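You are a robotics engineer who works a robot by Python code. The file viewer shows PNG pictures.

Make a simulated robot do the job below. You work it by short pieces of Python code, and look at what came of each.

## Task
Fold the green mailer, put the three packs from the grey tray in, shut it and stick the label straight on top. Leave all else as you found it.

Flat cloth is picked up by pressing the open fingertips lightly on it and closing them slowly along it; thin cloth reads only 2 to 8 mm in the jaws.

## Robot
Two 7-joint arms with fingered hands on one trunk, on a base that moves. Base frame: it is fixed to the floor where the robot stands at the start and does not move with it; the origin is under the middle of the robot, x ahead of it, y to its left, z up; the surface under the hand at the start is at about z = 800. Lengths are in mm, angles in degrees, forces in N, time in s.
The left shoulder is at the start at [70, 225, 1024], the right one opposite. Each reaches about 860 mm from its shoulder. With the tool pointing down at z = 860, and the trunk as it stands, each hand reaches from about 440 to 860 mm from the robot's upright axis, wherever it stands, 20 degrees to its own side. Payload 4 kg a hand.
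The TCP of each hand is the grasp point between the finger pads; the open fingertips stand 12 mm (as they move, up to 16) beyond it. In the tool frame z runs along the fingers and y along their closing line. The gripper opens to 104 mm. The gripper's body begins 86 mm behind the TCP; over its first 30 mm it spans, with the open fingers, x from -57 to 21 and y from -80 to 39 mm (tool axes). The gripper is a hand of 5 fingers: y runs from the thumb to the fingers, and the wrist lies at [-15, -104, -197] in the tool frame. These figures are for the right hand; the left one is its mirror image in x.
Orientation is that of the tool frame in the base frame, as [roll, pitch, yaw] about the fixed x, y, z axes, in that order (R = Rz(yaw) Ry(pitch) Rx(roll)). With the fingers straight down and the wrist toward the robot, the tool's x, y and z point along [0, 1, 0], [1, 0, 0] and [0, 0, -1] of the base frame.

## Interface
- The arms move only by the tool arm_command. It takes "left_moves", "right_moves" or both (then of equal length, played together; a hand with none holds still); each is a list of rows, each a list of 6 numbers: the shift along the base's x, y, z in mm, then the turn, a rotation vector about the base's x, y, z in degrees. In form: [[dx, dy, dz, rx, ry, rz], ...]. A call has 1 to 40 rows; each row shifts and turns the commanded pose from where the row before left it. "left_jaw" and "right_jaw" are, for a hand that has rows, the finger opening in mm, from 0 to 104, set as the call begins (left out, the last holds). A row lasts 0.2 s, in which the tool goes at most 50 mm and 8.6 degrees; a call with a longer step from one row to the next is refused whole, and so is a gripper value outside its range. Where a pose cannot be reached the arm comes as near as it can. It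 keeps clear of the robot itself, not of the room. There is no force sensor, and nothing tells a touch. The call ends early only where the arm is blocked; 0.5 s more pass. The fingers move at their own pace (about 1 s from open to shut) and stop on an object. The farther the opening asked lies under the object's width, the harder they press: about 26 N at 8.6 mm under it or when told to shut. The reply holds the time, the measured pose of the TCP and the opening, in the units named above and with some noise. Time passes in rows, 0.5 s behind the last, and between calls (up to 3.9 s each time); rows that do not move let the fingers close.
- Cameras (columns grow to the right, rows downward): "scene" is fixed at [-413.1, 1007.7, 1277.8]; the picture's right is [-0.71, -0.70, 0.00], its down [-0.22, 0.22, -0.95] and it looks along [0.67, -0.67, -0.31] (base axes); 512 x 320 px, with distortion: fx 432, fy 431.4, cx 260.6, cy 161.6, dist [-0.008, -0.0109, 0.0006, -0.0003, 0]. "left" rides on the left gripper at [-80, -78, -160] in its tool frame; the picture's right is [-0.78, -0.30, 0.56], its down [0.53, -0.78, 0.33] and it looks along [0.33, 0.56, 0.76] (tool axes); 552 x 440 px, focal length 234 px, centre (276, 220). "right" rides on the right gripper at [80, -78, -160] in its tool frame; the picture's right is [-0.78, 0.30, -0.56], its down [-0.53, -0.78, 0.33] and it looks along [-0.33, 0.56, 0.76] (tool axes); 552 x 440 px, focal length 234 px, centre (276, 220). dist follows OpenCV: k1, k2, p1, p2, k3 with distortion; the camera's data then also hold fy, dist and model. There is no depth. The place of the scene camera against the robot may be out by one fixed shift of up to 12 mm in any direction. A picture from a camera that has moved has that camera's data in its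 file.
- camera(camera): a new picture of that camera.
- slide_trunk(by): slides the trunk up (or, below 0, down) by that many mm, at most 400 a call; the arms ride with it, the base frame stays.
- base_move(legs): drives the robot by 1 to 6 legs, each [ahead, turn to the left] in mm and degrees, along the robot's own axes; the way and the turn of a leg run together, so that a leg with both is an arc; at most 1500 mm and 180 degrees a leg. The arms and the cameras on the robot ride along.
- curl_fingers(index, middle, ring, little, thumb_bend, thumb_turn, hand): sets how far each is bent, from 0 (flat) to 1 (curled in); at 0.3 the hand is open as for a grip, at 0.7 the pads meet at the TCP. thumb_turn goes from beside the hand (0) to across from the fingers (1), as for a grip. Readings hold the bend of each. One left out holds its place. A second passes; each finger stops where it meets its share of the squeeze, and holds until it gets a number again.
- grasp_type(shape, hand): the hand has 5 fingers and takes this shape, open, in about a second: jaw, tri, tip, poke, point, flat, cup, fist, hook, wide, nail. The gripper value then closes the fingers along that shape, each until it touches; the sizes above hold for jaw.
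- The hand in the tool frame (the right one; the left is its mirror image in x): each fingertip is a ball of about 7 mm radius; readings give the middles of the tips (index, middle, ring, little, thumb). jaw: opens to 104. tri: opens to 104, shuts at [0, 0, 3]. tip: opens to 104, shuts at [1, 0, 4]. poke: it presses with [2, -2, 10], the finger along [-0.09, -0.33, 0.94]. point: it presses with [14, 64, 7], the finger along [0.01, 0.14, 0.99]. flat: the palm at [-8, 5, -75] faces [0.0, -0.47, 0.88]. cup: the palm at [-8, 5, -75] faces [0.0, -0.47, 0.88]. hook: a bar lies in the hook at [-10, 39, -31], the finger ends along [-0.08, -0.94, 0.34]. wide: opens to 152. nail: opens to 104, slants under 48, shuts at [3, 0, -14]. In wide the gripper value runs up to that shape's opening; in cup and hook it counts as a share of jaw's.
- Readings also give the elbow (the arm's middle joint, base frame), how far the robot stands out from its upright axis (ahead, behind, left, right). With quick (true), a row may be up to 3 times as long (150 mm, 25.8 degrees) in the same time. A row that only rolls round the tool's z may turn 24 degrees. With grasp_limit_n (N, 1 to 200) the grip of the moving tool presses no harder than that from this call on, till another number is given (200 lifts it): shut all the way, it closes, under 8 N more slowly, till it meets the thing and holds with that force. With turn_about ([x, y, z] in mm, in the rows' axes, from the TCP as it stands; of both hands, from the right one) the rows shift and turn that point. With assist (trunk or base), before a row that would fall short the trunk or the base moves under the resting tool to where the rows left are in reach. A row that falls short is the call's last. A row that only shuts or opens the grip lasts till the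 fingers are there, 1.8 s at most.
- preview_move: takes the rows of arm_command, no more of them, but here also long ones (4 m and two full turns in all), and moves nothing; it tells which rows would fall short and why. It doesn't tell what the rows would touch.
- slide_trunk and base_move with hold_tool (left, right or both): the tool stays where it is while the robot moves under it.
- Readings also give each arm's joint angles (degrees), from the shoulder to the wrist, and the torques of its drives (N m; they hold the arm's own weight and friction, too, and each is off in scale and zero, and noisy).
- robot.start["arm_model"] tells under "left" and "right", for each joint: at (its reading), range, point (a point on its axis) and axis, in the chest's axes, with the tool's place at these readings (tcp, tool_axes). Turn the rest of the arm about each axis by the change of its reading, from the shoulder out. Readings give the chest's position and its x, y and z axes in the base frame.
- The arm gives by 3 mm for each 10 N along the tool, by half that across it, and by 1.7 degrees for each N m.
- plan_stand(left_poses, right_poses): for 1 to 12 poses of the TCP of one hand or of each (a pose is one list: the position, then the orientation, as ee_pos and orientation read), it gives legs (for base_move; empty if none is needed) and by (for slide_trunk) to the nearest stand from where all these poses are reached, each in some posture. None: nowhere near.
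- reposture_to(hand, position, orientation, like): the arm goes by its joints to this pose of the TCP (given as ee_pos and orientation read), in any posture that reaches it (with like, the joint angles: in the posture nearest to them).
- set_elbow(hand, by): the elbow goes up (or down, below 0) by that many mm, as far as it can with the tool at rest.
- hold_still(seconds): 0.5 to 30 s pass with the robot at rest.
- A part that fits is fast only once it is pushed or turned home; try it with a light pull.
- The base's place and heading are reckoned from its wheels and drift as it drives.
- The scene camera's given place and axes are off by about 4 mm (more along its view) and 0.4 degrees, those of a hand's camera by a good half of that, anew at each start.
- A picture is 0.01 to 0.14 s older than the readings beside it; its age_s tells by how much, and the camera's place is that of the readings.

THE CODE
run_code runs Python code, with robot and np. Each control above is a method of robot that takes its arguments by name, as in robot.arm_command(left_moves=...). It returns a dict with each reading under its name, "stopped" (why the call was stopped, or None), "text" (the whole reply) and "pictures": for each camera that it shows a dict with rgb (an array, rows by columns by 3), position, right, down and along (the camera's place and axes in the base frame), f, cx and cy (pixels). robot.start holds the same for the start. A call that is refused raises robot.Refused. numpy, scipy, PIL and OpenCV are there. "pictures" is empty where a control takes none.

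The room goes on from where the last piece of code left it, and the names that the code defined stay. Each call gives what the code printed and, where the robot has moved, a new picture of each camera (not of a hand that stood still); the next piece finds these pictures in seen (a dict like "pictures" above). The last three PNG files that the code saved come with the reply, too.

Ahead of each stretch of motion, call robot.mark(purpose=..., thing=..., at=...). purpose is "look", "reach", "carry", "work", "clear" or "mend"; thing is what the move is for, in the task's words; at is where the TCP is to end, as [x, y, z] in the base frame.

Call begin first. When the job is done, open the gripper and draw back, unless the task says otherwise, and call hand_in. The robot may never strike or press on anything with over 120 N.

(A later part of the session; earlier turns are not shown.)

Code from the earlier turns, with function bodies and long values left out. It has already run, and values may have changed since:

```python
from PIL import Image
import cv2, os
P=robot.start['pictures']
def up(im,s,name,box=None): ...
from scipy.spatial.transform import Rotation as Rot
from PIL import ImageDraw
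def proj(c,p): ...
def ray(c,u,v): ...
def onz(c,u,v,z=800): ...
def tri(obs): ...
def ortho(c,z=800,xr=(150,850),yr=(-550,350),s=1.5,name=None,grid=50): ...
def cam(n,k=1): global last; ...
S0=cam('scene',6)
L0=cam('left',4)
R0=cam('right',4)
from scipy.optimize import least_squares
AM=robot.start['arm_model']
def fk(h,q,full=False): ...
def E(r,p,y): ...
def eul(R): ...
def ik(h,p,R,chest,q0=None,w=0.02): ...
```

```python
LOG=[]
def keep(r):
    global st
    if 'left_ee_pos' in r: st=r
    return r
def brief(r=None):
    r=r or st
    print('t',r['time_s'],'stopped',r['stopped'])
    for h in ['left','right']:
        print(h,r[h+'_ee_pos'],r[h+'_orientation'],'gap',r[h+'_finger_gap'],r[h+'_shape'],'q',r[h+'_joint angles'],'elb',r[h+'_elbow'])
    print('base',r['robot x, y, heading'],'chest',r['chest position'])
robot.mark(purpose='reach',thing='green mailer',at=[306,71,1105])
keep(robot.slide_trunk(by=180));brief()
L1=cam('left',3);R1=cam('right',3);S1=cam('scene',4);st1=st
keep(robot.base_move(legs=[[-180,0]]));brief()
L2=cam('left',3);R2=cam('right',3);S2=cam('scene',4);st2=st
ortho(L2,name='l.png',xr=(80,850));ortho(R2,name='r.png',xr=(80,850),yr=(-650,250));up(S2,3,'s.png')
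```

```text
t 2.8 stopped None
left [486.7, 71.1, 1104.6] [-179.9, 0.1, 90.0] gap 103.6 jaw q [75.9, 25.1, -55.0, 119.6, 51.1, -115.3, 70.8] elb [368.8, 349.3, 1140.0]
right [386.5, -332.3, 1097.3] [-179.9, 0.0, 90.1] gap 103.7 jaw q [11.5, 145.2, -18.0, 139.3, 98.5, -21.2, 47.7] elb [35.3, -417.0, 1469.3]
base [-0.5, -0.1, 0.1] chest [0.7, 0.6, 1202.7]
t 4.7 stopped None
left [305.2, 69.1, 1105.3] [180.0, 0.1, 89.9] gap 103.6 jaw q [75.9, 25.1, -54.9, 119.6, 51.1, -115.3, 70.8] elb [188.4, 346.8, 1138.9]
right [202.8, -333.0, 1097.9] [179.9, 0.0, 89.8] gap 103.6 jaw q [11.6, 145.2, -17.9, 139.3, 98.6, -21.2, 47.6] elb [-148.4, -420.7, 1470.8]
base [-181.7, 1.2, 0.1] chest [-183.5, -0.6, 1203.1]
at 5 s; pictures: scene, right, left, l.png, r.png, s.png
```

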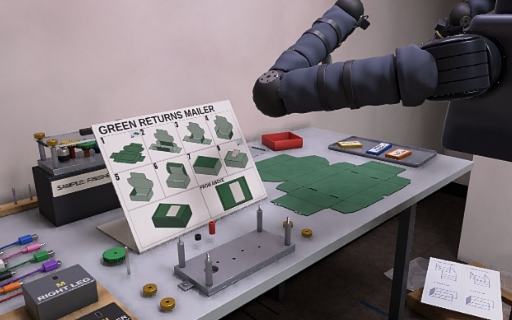

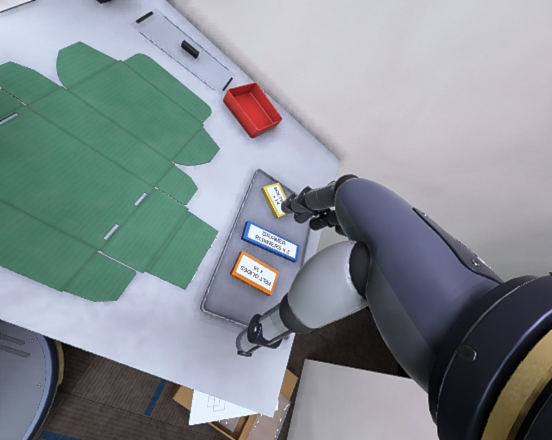

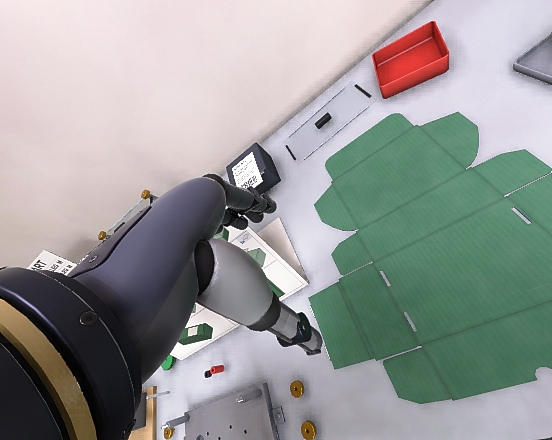

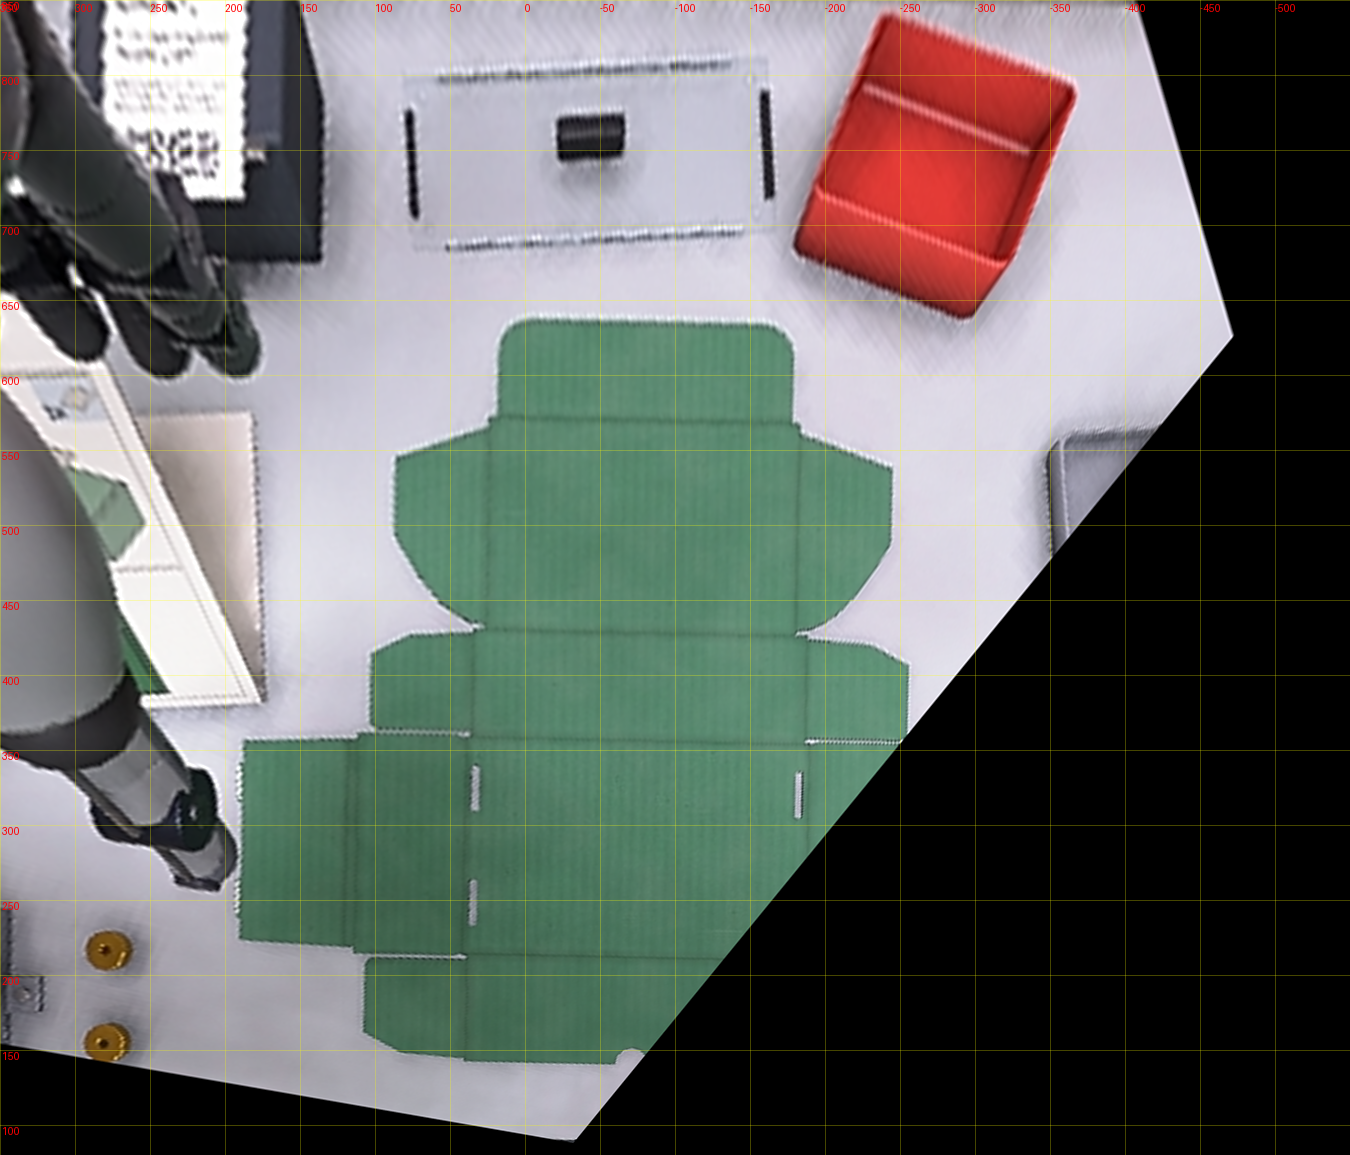

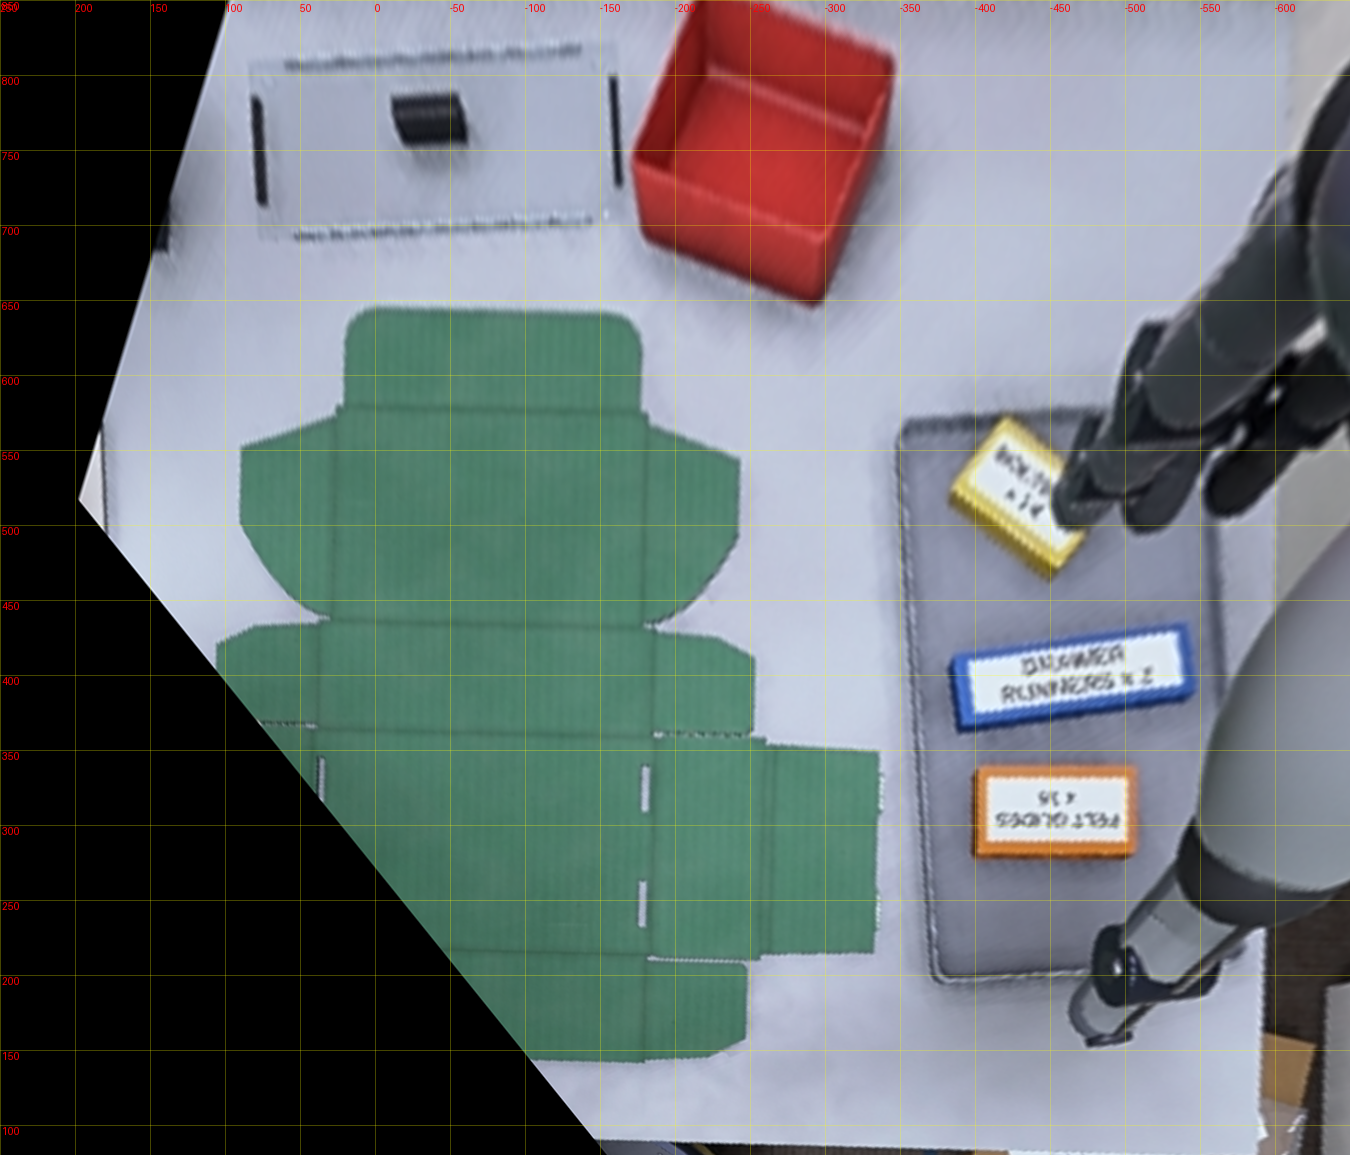

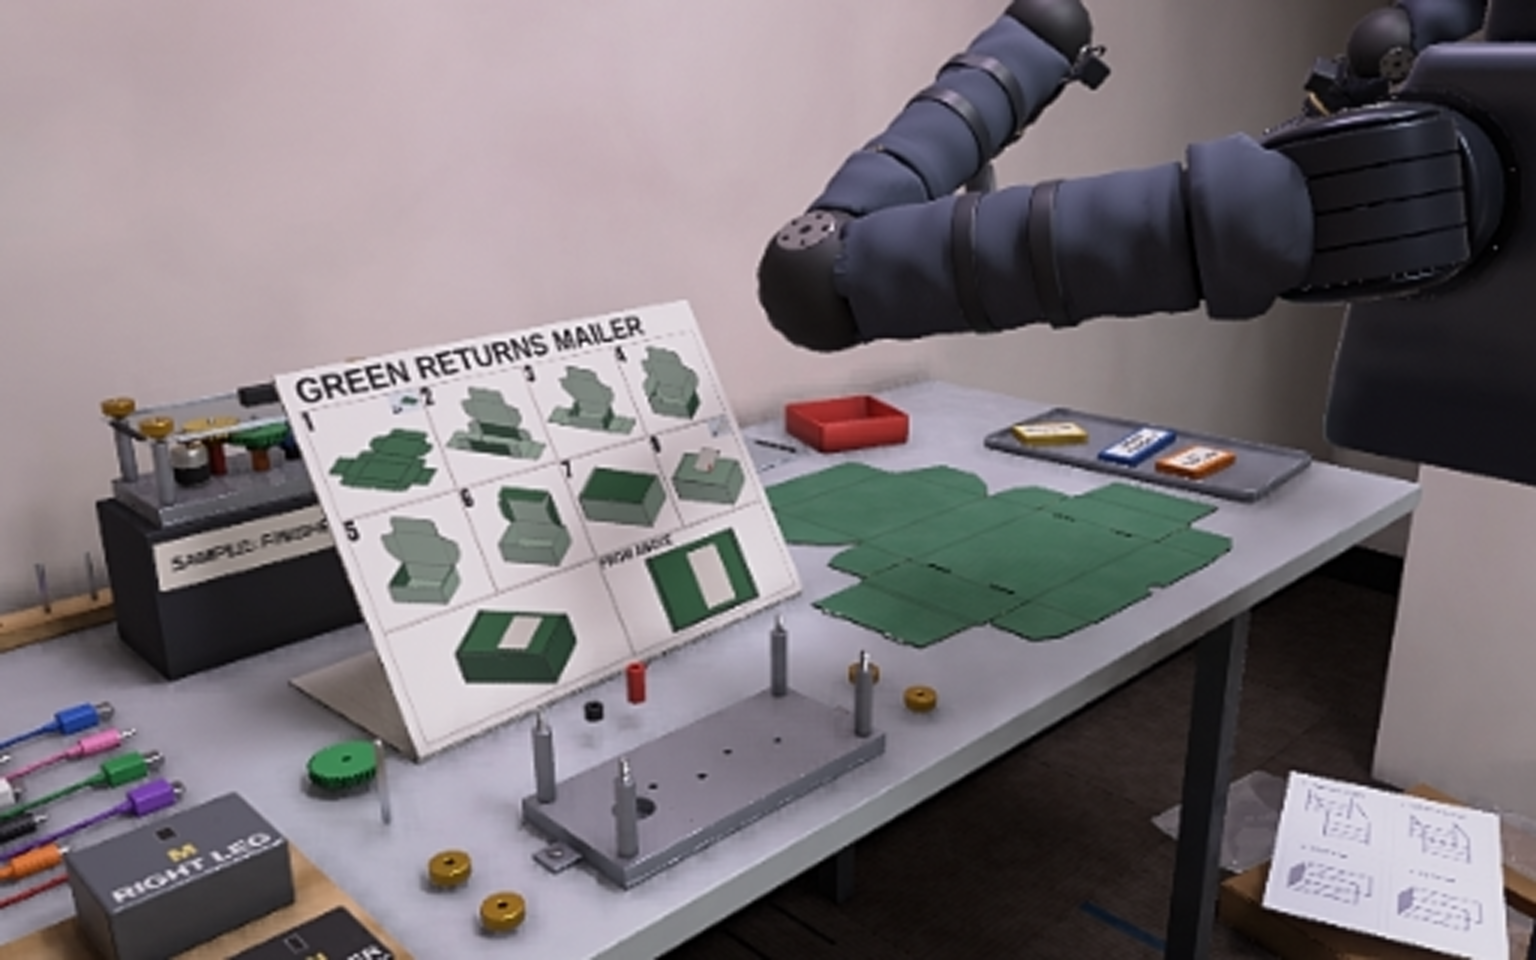

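```python
S2=cam('scene',10)
src=np.float32([[275,375],[687,299],[803,589],[419,758]])/3-0.33
dst=np.float32([[0,0],[1400,0],[1400,990],[0,990]])
H=cv2.getPerspectiveTransform(src,dst)
Image.fromarray(cv2.warpPerspective(S2['rgb'],H,(1400,990),flags=cv2.INTER_LANCZOS4)).save('s.png')
up(L1,8,'l.png',(170,110,320,230))
up(S2,8,'r.png',(245,130,430,225))
```

```text
at 5 s; pictures: s.png, l.png, r.png
```

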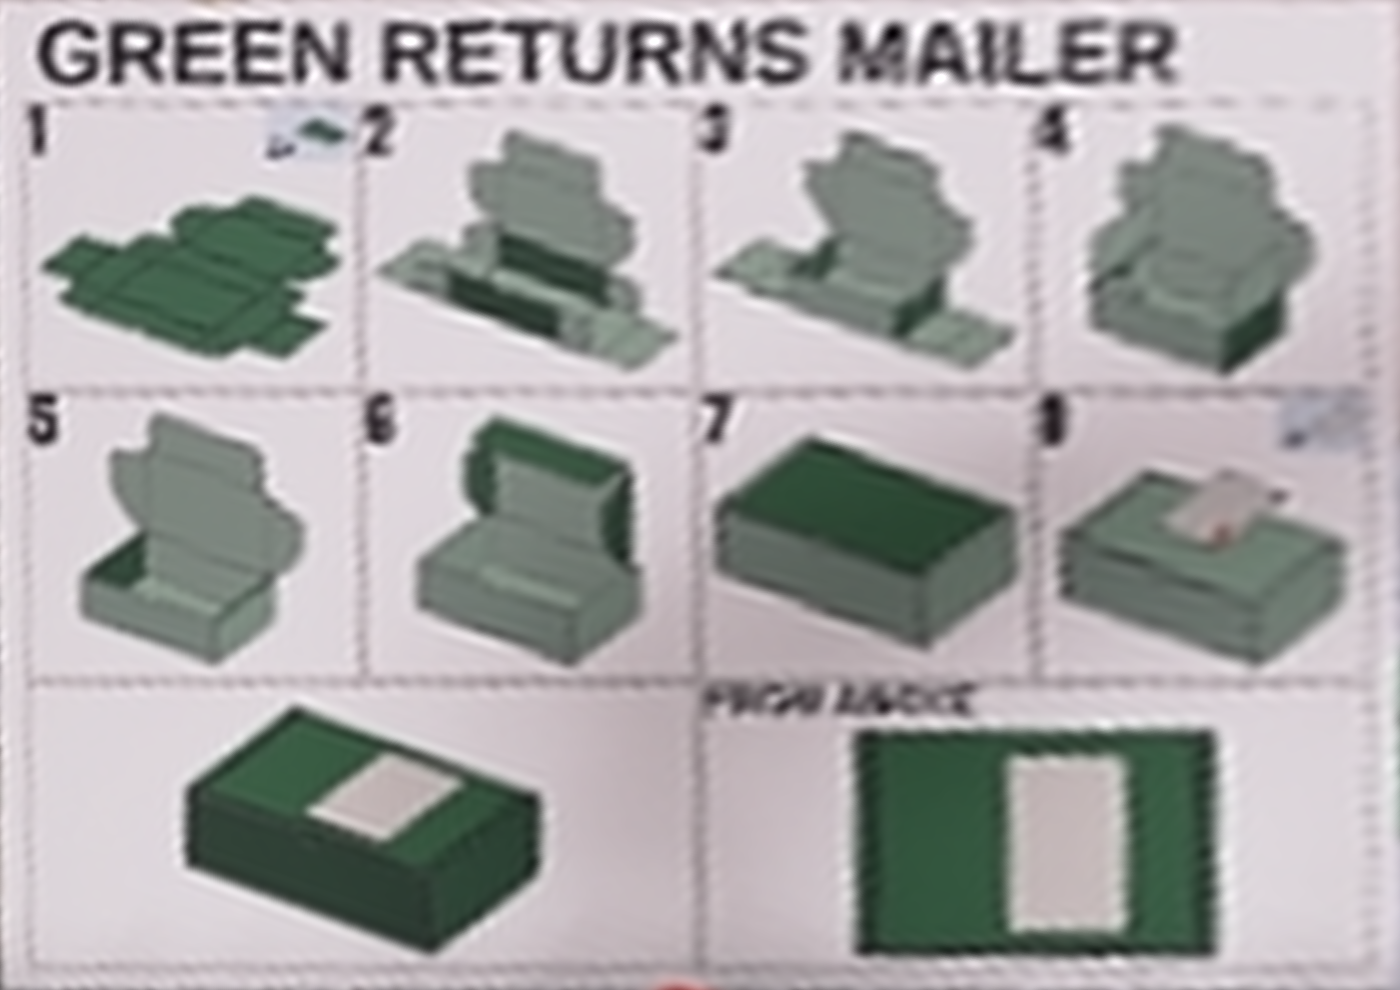

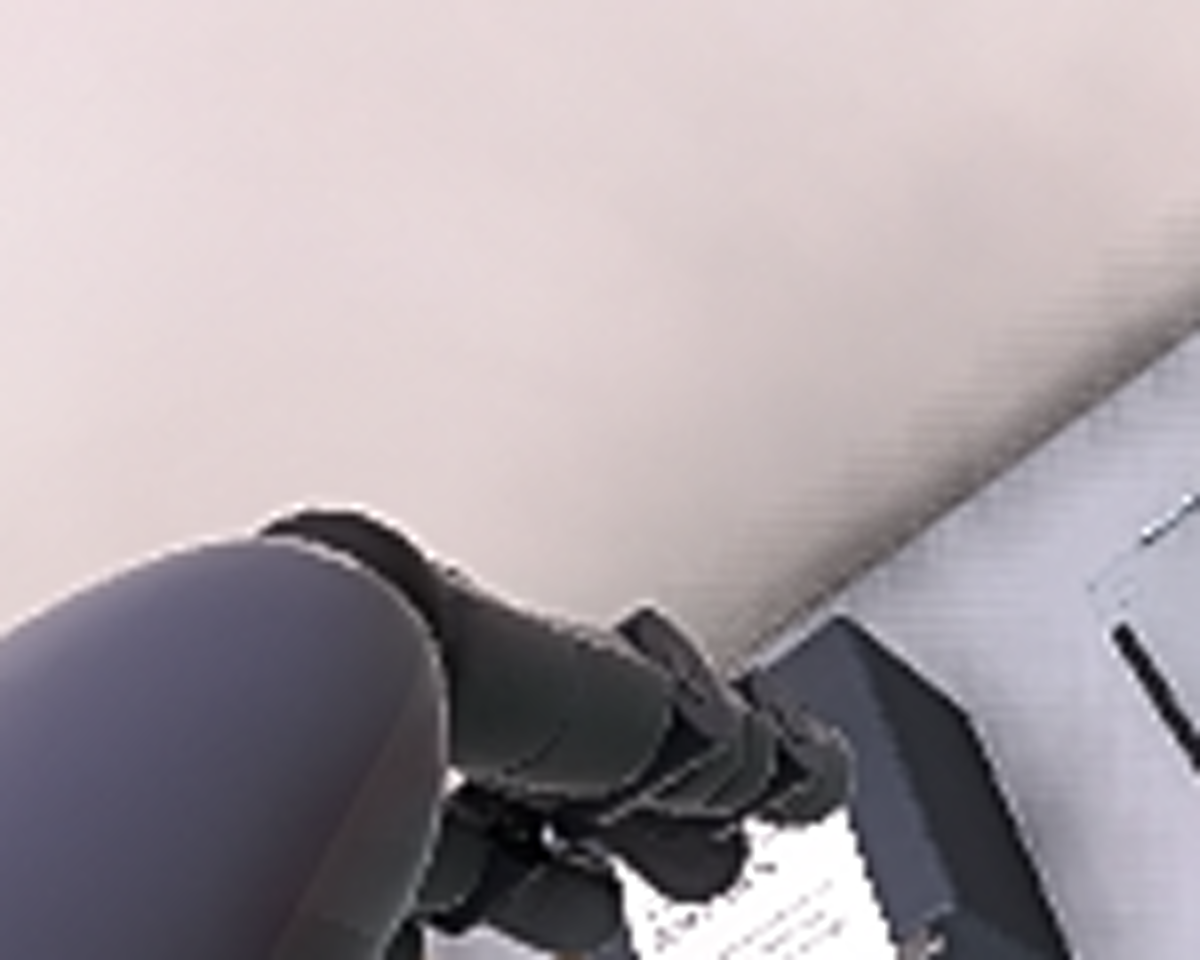

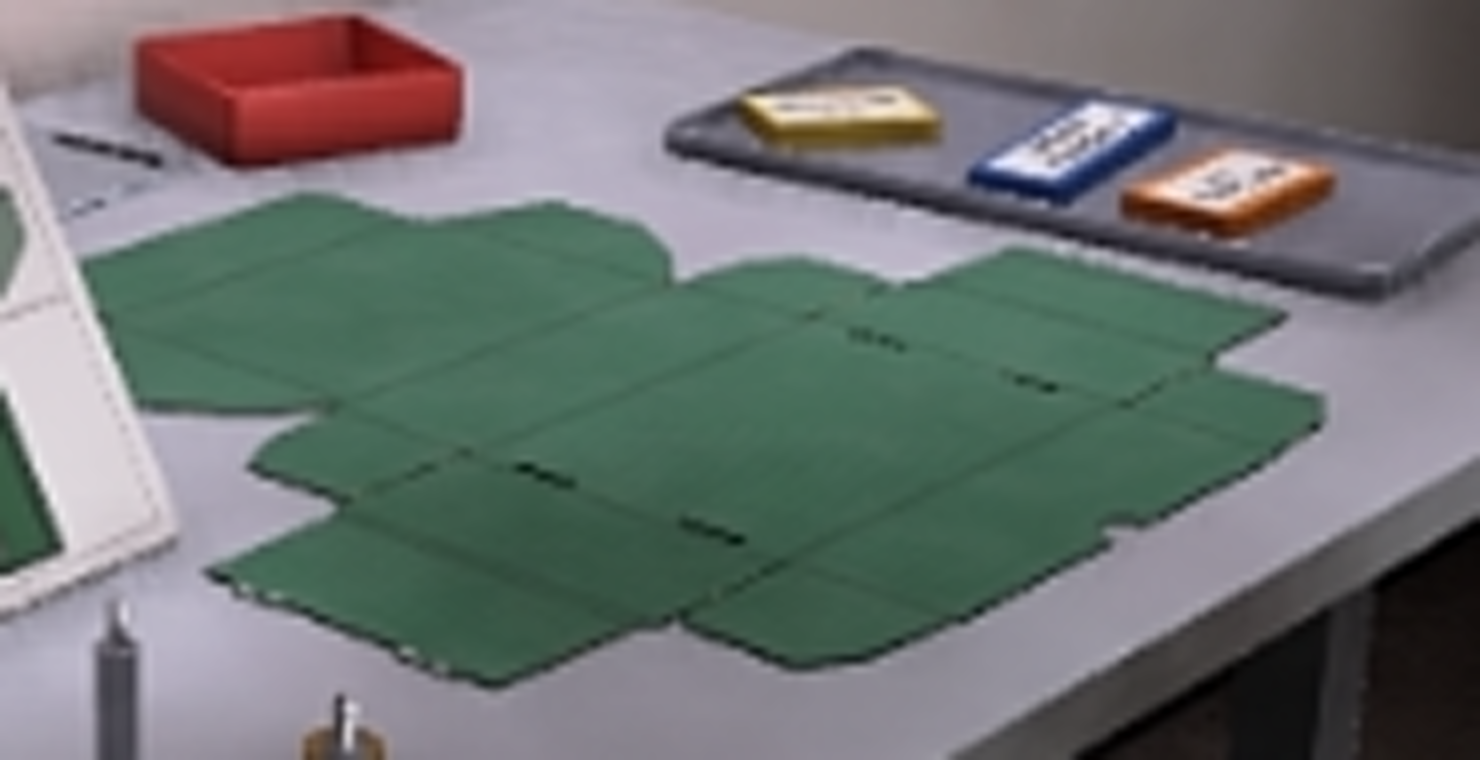

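```python
up(L2,10,'l.png',(205,130,305,215))
ortho(L1,name='s.png',xr=(200,850),yr=(-450,350),s=1.7)
ortho(R1,name='r.png',xr=(100,750),yr=(-620,180),s=1.7)
```

```text
at 5 s; pictures: l.png, s.png, r.png
```

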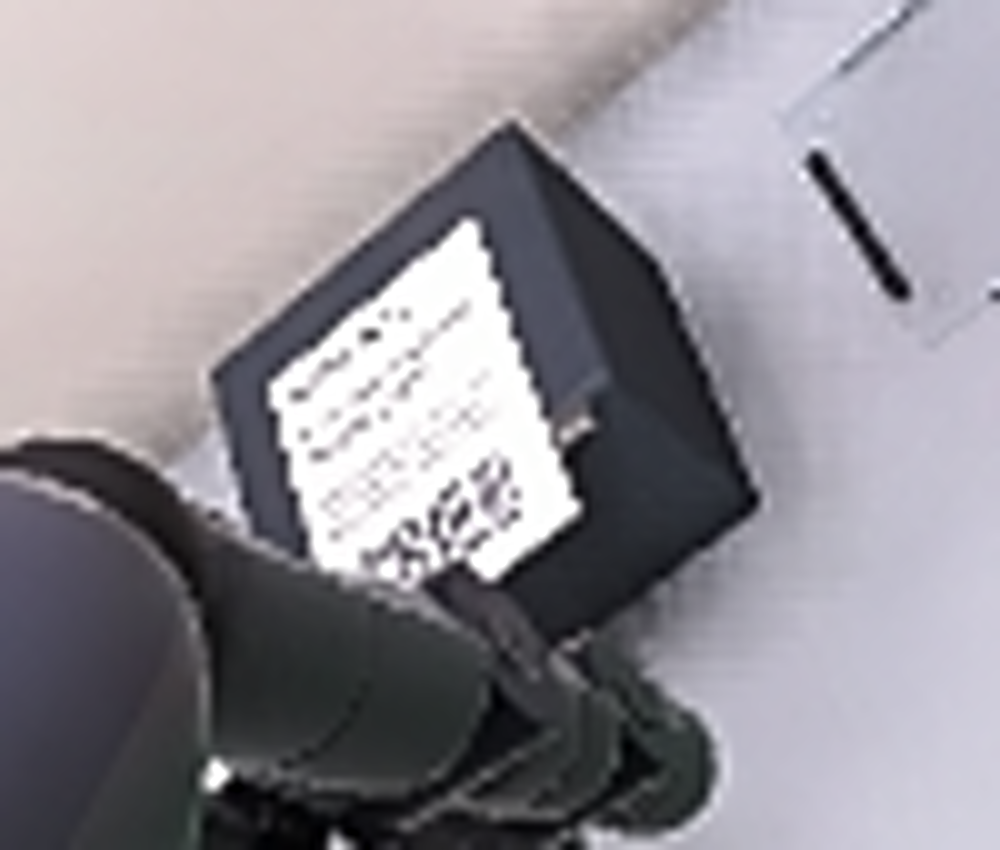

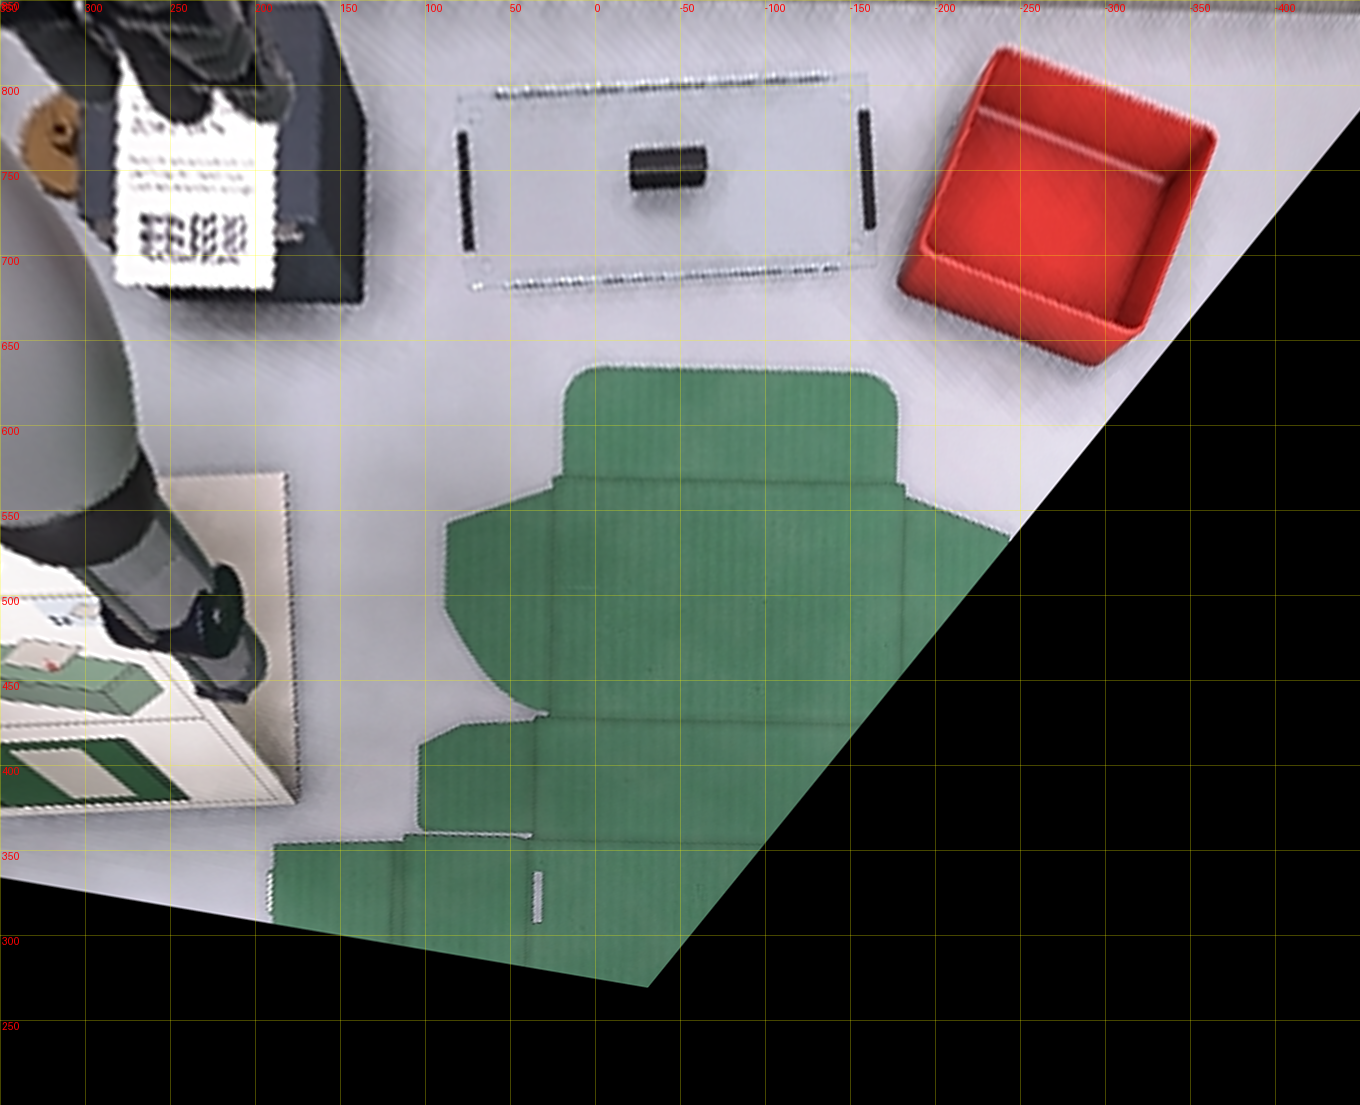

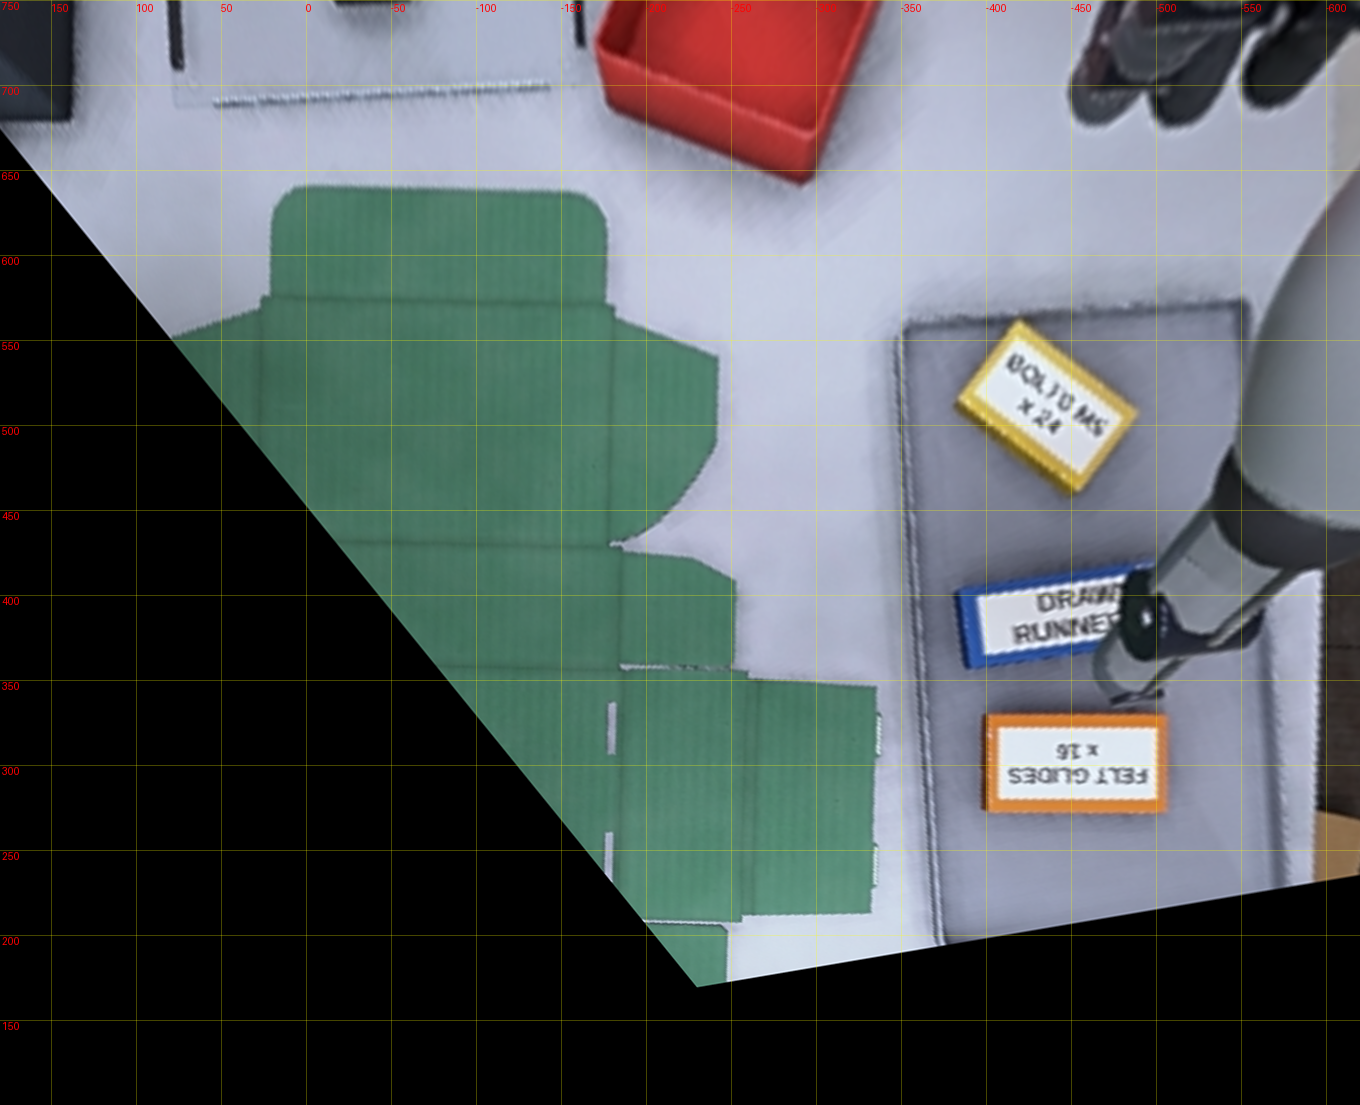

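```python
from scipy.ndimage import map_coordinates
D0=dict(a=72.5,ve=110,hf=143.5,ue=141.5,le=178,uc=128,vc=152,vs=186,ui=68,ui2=66,vi=262,uf0=281,uf1=258,uf2=208,vf=166,vl=103,vt=98,ut=353,sv0=105,sv1=110,su0=23,su1=53)
def segs(d):
    S=[]
    for s in (1,-1):
        L=[((-d['hf'],16),(-d['hf'],105)),((-d['ue'],115),(-d['ue'],148)),((-d['ue'],d['vc']),(-d['uc'],d['le'])),((-124,d['le']),(-82,d['le'])),
           ((-d['ui'],196),(-d['ui2'],256)),((-18,d['vi']),(18,d['vi'])),((d['ui2'],256),(d['ui'],196)),
           ((82,d['le']),(124,d['le'])),((d['uc'],d['le']),(d['ue'],d['vc'])),((d['ue'],150),(d['ue'],135)),
           ((d['uf2']+4,d['vf']),(d['uf1']-4,d['vf'])),((d['uf1'],d['vf']),(d['uf0'],d['vl']+3)),((292,d['vt']),(328,d['vt'])),((d['ut'],75),(d['ut'],0))]
        for p,q in L:
            p=np.array(p,float)*[1,s];q=np.array(q,float)*[1,s]
            S.append((p,q,s))
    return S
def samp(d):
    pts=[];nr=[]
    for (p,q,s),(p0,q0,_) in zip(segs(d),segs(D0)):
        n=max(2,int(np.linalg.norm(q0-p0)/7));t=(q-p)/np.linalg.norm(q-p)
        for f in np.linspace(.15,.85,n):
            pts.append(p+f*(q-p));nr.append(np.array([-t[1],t[0]])*s)
    return np.array(pts),np.array(nr)
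def corr(c,k,n):
    c=dict(c);M=np.array([c['right'],c['down'],c['along']]).T
    U,_,V=np.linalg.svd(M);M=U@V
    c['position']=c['position']+M@k[:3]
    M=M@Rot.from_rotvec(np.radians(k[3:6])).as_matrix()
    c['right'],c['down'],c['along']=M.T
    return c
def green(c):
    a=c['rgb'].astype(float);return a[...,1]-0.5*(a[...,0]+a[...,2])
def lum(c):
    return c['rgb'].astype(float).mean(-1)
views=[('left',L0,0),('left',L1,0),('left',L2,1),('right',R0,0),('right',R1,0),('right',R2,1),('scene',S2,0)]
keys=[k for k in D0 if k not in('a','ve','vs','vl','sv0','sv1','su0','su1','uf2')]
def unpack(x):
    d=dict(D0);d.update({k:x[4+i] for i,k in enumerate(keys)});o=4+len(keys)
    K={'left':x[o:o+6],'right':x[o+6:o+12],'scene':x[o+12:o+18]};return x[:4],d,K,x[o+18:o+21],x[o+21:].reshape(-1,6)
def w3(ps,P2):
    th=np.radians(ps[2]);R=np.array([[np.cos(th),-np.sin(th)],[np.sin(th),np.cos(th)]])
    return np.c_[P2@R.T+ps[:2],np.full(len(P2),ps[3])]
def vcam(i,K,od,J):
    n,c,b=views[i];c=corr(c,K[n]+J[i],n)
    if not b and n!='scene':
        R=Rot.from_euler('z',od[2],degrees=True).as_matrix()
        c['position']=R@c['position']+[od[0],od[1],0]
        for a in('right','down','along'):c[a]=R@c[a]
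    return c
x=np.r_[285,-73,-1.05,802,[D0[k] for k in keys],np.zeros(21+6*len(views))]
for it in range(4):
    ps,d,K,od,J=unpack(x);p2,n2=samp(d);obs=[]
    for i in range(len(views)):
        c=vcam(i,K,od,J);G=green(c);Lm=c['rgb'][...,0].astype(float)
        a=proj(c,w3(ps,p2));tn=proj(c,w3(ps,p2+n2[:,::-1]*[1,-1]))-a;b=proj(c,w3(ps,p2+n2))-a
        n=tn[:,::-1]*[1,-1];n/=np.linalg.norm(n,axis=1)[:,None];n*=np.sign((n*b).sum(1))[:,None]
        rng=[9,5,4,4][it];ts=np.arange(-rng,rng+.01,.25);o=[]
        for j in range(len(a)):
            if not(8<a[j,0]<G.shape[1]-8 and 8<a[j,1]<G.shape[0]-8):continue
            q=a[j]+ts[:,None]*n[j];g=map_coordinates(G,[q[:,1],q[:,0]],order=1);l=map_coordinates(Lm,[q[:,1],q[:,0]],order=1)
            if g[0]<15 or g[-1]>5 or l[-1]<115:continue
            mid=(l[0]+l[-1])/2;k=np.argmax(l>mid)
            if k<1:continue
            t=ts[k-1]+.25*(mid-l[k-1])/(l[k]-l[k-1]);o.append((j,*(a[j]+t*n[j]),*n[j]))
        obs.append(np.array(o))
    def res(x):
        ps,d,K,od,J=unpack(x);W=w3(ps,samp(d)[0]);r=[]
        for i,o in enumerate(obs):
            c=vcam(i,K,od,J);r.append(((proj(c,W[o[:,0].astype(int)])-o[:,1:3])*o[:,3:5]).sum(1)/.5)
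        sg=np.array([1.3,1.3,2,.2,.2,.2])
        return np.concatenate(r+[K['left']/sg,K['right']/sg,K['scene']/np.array([7,7,8,.35,.35,.35]),od/[1.5,1.5,.15],(J/np.array([.3,.3,.3,.04,.04,.04])).ravel(),[(d[k]-D0[k])/8 for k in keys]])
    s=least_squares(res,x,loss='soft_l1');x=s.x
    print([len(o) for o in obs],np.sqrt(np.mean(s.fun**2)))
ps,d,K,od,J=unpack(x);print(ps.round(2),{k:round(v,1) for k,v in d.items()},{k:v.round(2) for k,v in K.items()},od)
cov=np.linalg.inv(s.jac.T@s.jac);print(np.sqrt(np.diag(cov))[:4])
```

```text
[61, 74, 126, 64, 88, 121, 108] 1.8457559358813107
[60, 74, 126, 63, 88, 122, 132] 0.4399219529853619
[59, 74, 127, 63, 88, 122, 138] 0.3782904354473731
[59, 74, 127, 63, 88, 122, 137] 0.38564550437040385
[283.35 -71.68  -1.32 803.93] {'a': 72.5, 've': 110, 'hf': np.float64(143.0), 'ue': np.float64(139.3), 'le': np.float64(177.8), 'uc': np.float64(125.2), 'vc': np.float64(150.6), 'vs': 186, 'ui': np.float64(69.0), 'ui2': np.float64(66.4), 'vi': np.float64(260.9), 'uf0': np.float64(276.1), 'uf1': np.float64(255.0), 'uf2': 208, 'vf': np.float64(164.4), 'vl': 103, 'vt': np.float64(97.8), 'ut': np.float64(348.6), 'sv0': 105, 'sv1': 110, 'su0': 23, 'su1': 53} {'left': array([-0.92, -0.2 ,  0.38, -0.04, -0.01,  0.11]), 'right': array([-0.27,  0.83,  0.41, -0.1 , -0.34, -0.17]), 'scene': array([  7.03, -16.74,  15.  ,  -0.14,   0.03,   0.3 ])} [ 0.70653115 -0.65670213 -0.05825372]
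[1.36160464 1.30764701 0.14893291 1.61684673]
at 5 s; pictures: none, as the robot has not moved
```

```python
KC={k:v.copy() for k,v in K.items()};PS=ps.copy()
def boxview(cs,ps,ur,vr,s,name,z=None,grid=10):
    us=ur[1]-(np.arange(int((ur[1]-ur[0])*s))+.5)/s;vs=vr[1]-(np.arange(int((vr[1]-vr[0])*s))+.5)/s
    V,U=np.meshgrid(vs,us);W=w3(ps,np.c_[U.ravel(),V.ravel()]).reshape(*U.shape,3)
    if z is not None:W[...,2]=z
    acc=0;ws=0
    for c in cs:
        uv=np.nan_to_num(proj(c,W),nan=-100).astype('float32')
        im=cv2.remap(np.ascontiguousarray(c['rgb']),uv[...,0],uv[...,1],cv2.INTER_CUBIC).astype(float)
        ok=(uv[...,0]>2)&(uv[...,0]<c['rgb'].shape[1]-3)&(uv[...,1]>2)&(uv[...,1]<c['rgb'].shape[0]-3)
        w=ok*(300/np.linalg.norm(W-c['position'],axis=-1))**6
        acc=acc+im*w[...,None];ws=ws+w
    I=Image.fromarray((acc/(ws[...,None]+1e-9)).clip(0,255).astype('uint8'));Dr=ImageDraw.Draw(I,'RGBA')
    for u in range(int(np.ceil(ur[0]/grid))*grid,ur[1]+1,grid):
        y=(ur[1]-u)*s;Dr.line([0,y,12,y],fill=(255,0,0));Dr.text((14,y-5),str(u),fill=(255,0,0))
    for v in range(int(np.ceil(vr[0]/grid))*grid,vr[1]+1,grid):
        xx=(vr[1]-v)*s;Dr.line([xx,0,xx,12],fill=(255,0,0));Dr.text((xx-8,14),str(v),fill=(255,0,0))
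    I.save(name)
VC=[vcam(i,K,od,J) for i in range(7)]
boxview([VC[3]],PS,(-60,160),(-280,-60),6,'r.png')
boxview([VC[0]],PS,(40,360),(-20,280),4,'l.png')
```

```text
at 5 s; pictures: r.png, l.png
```

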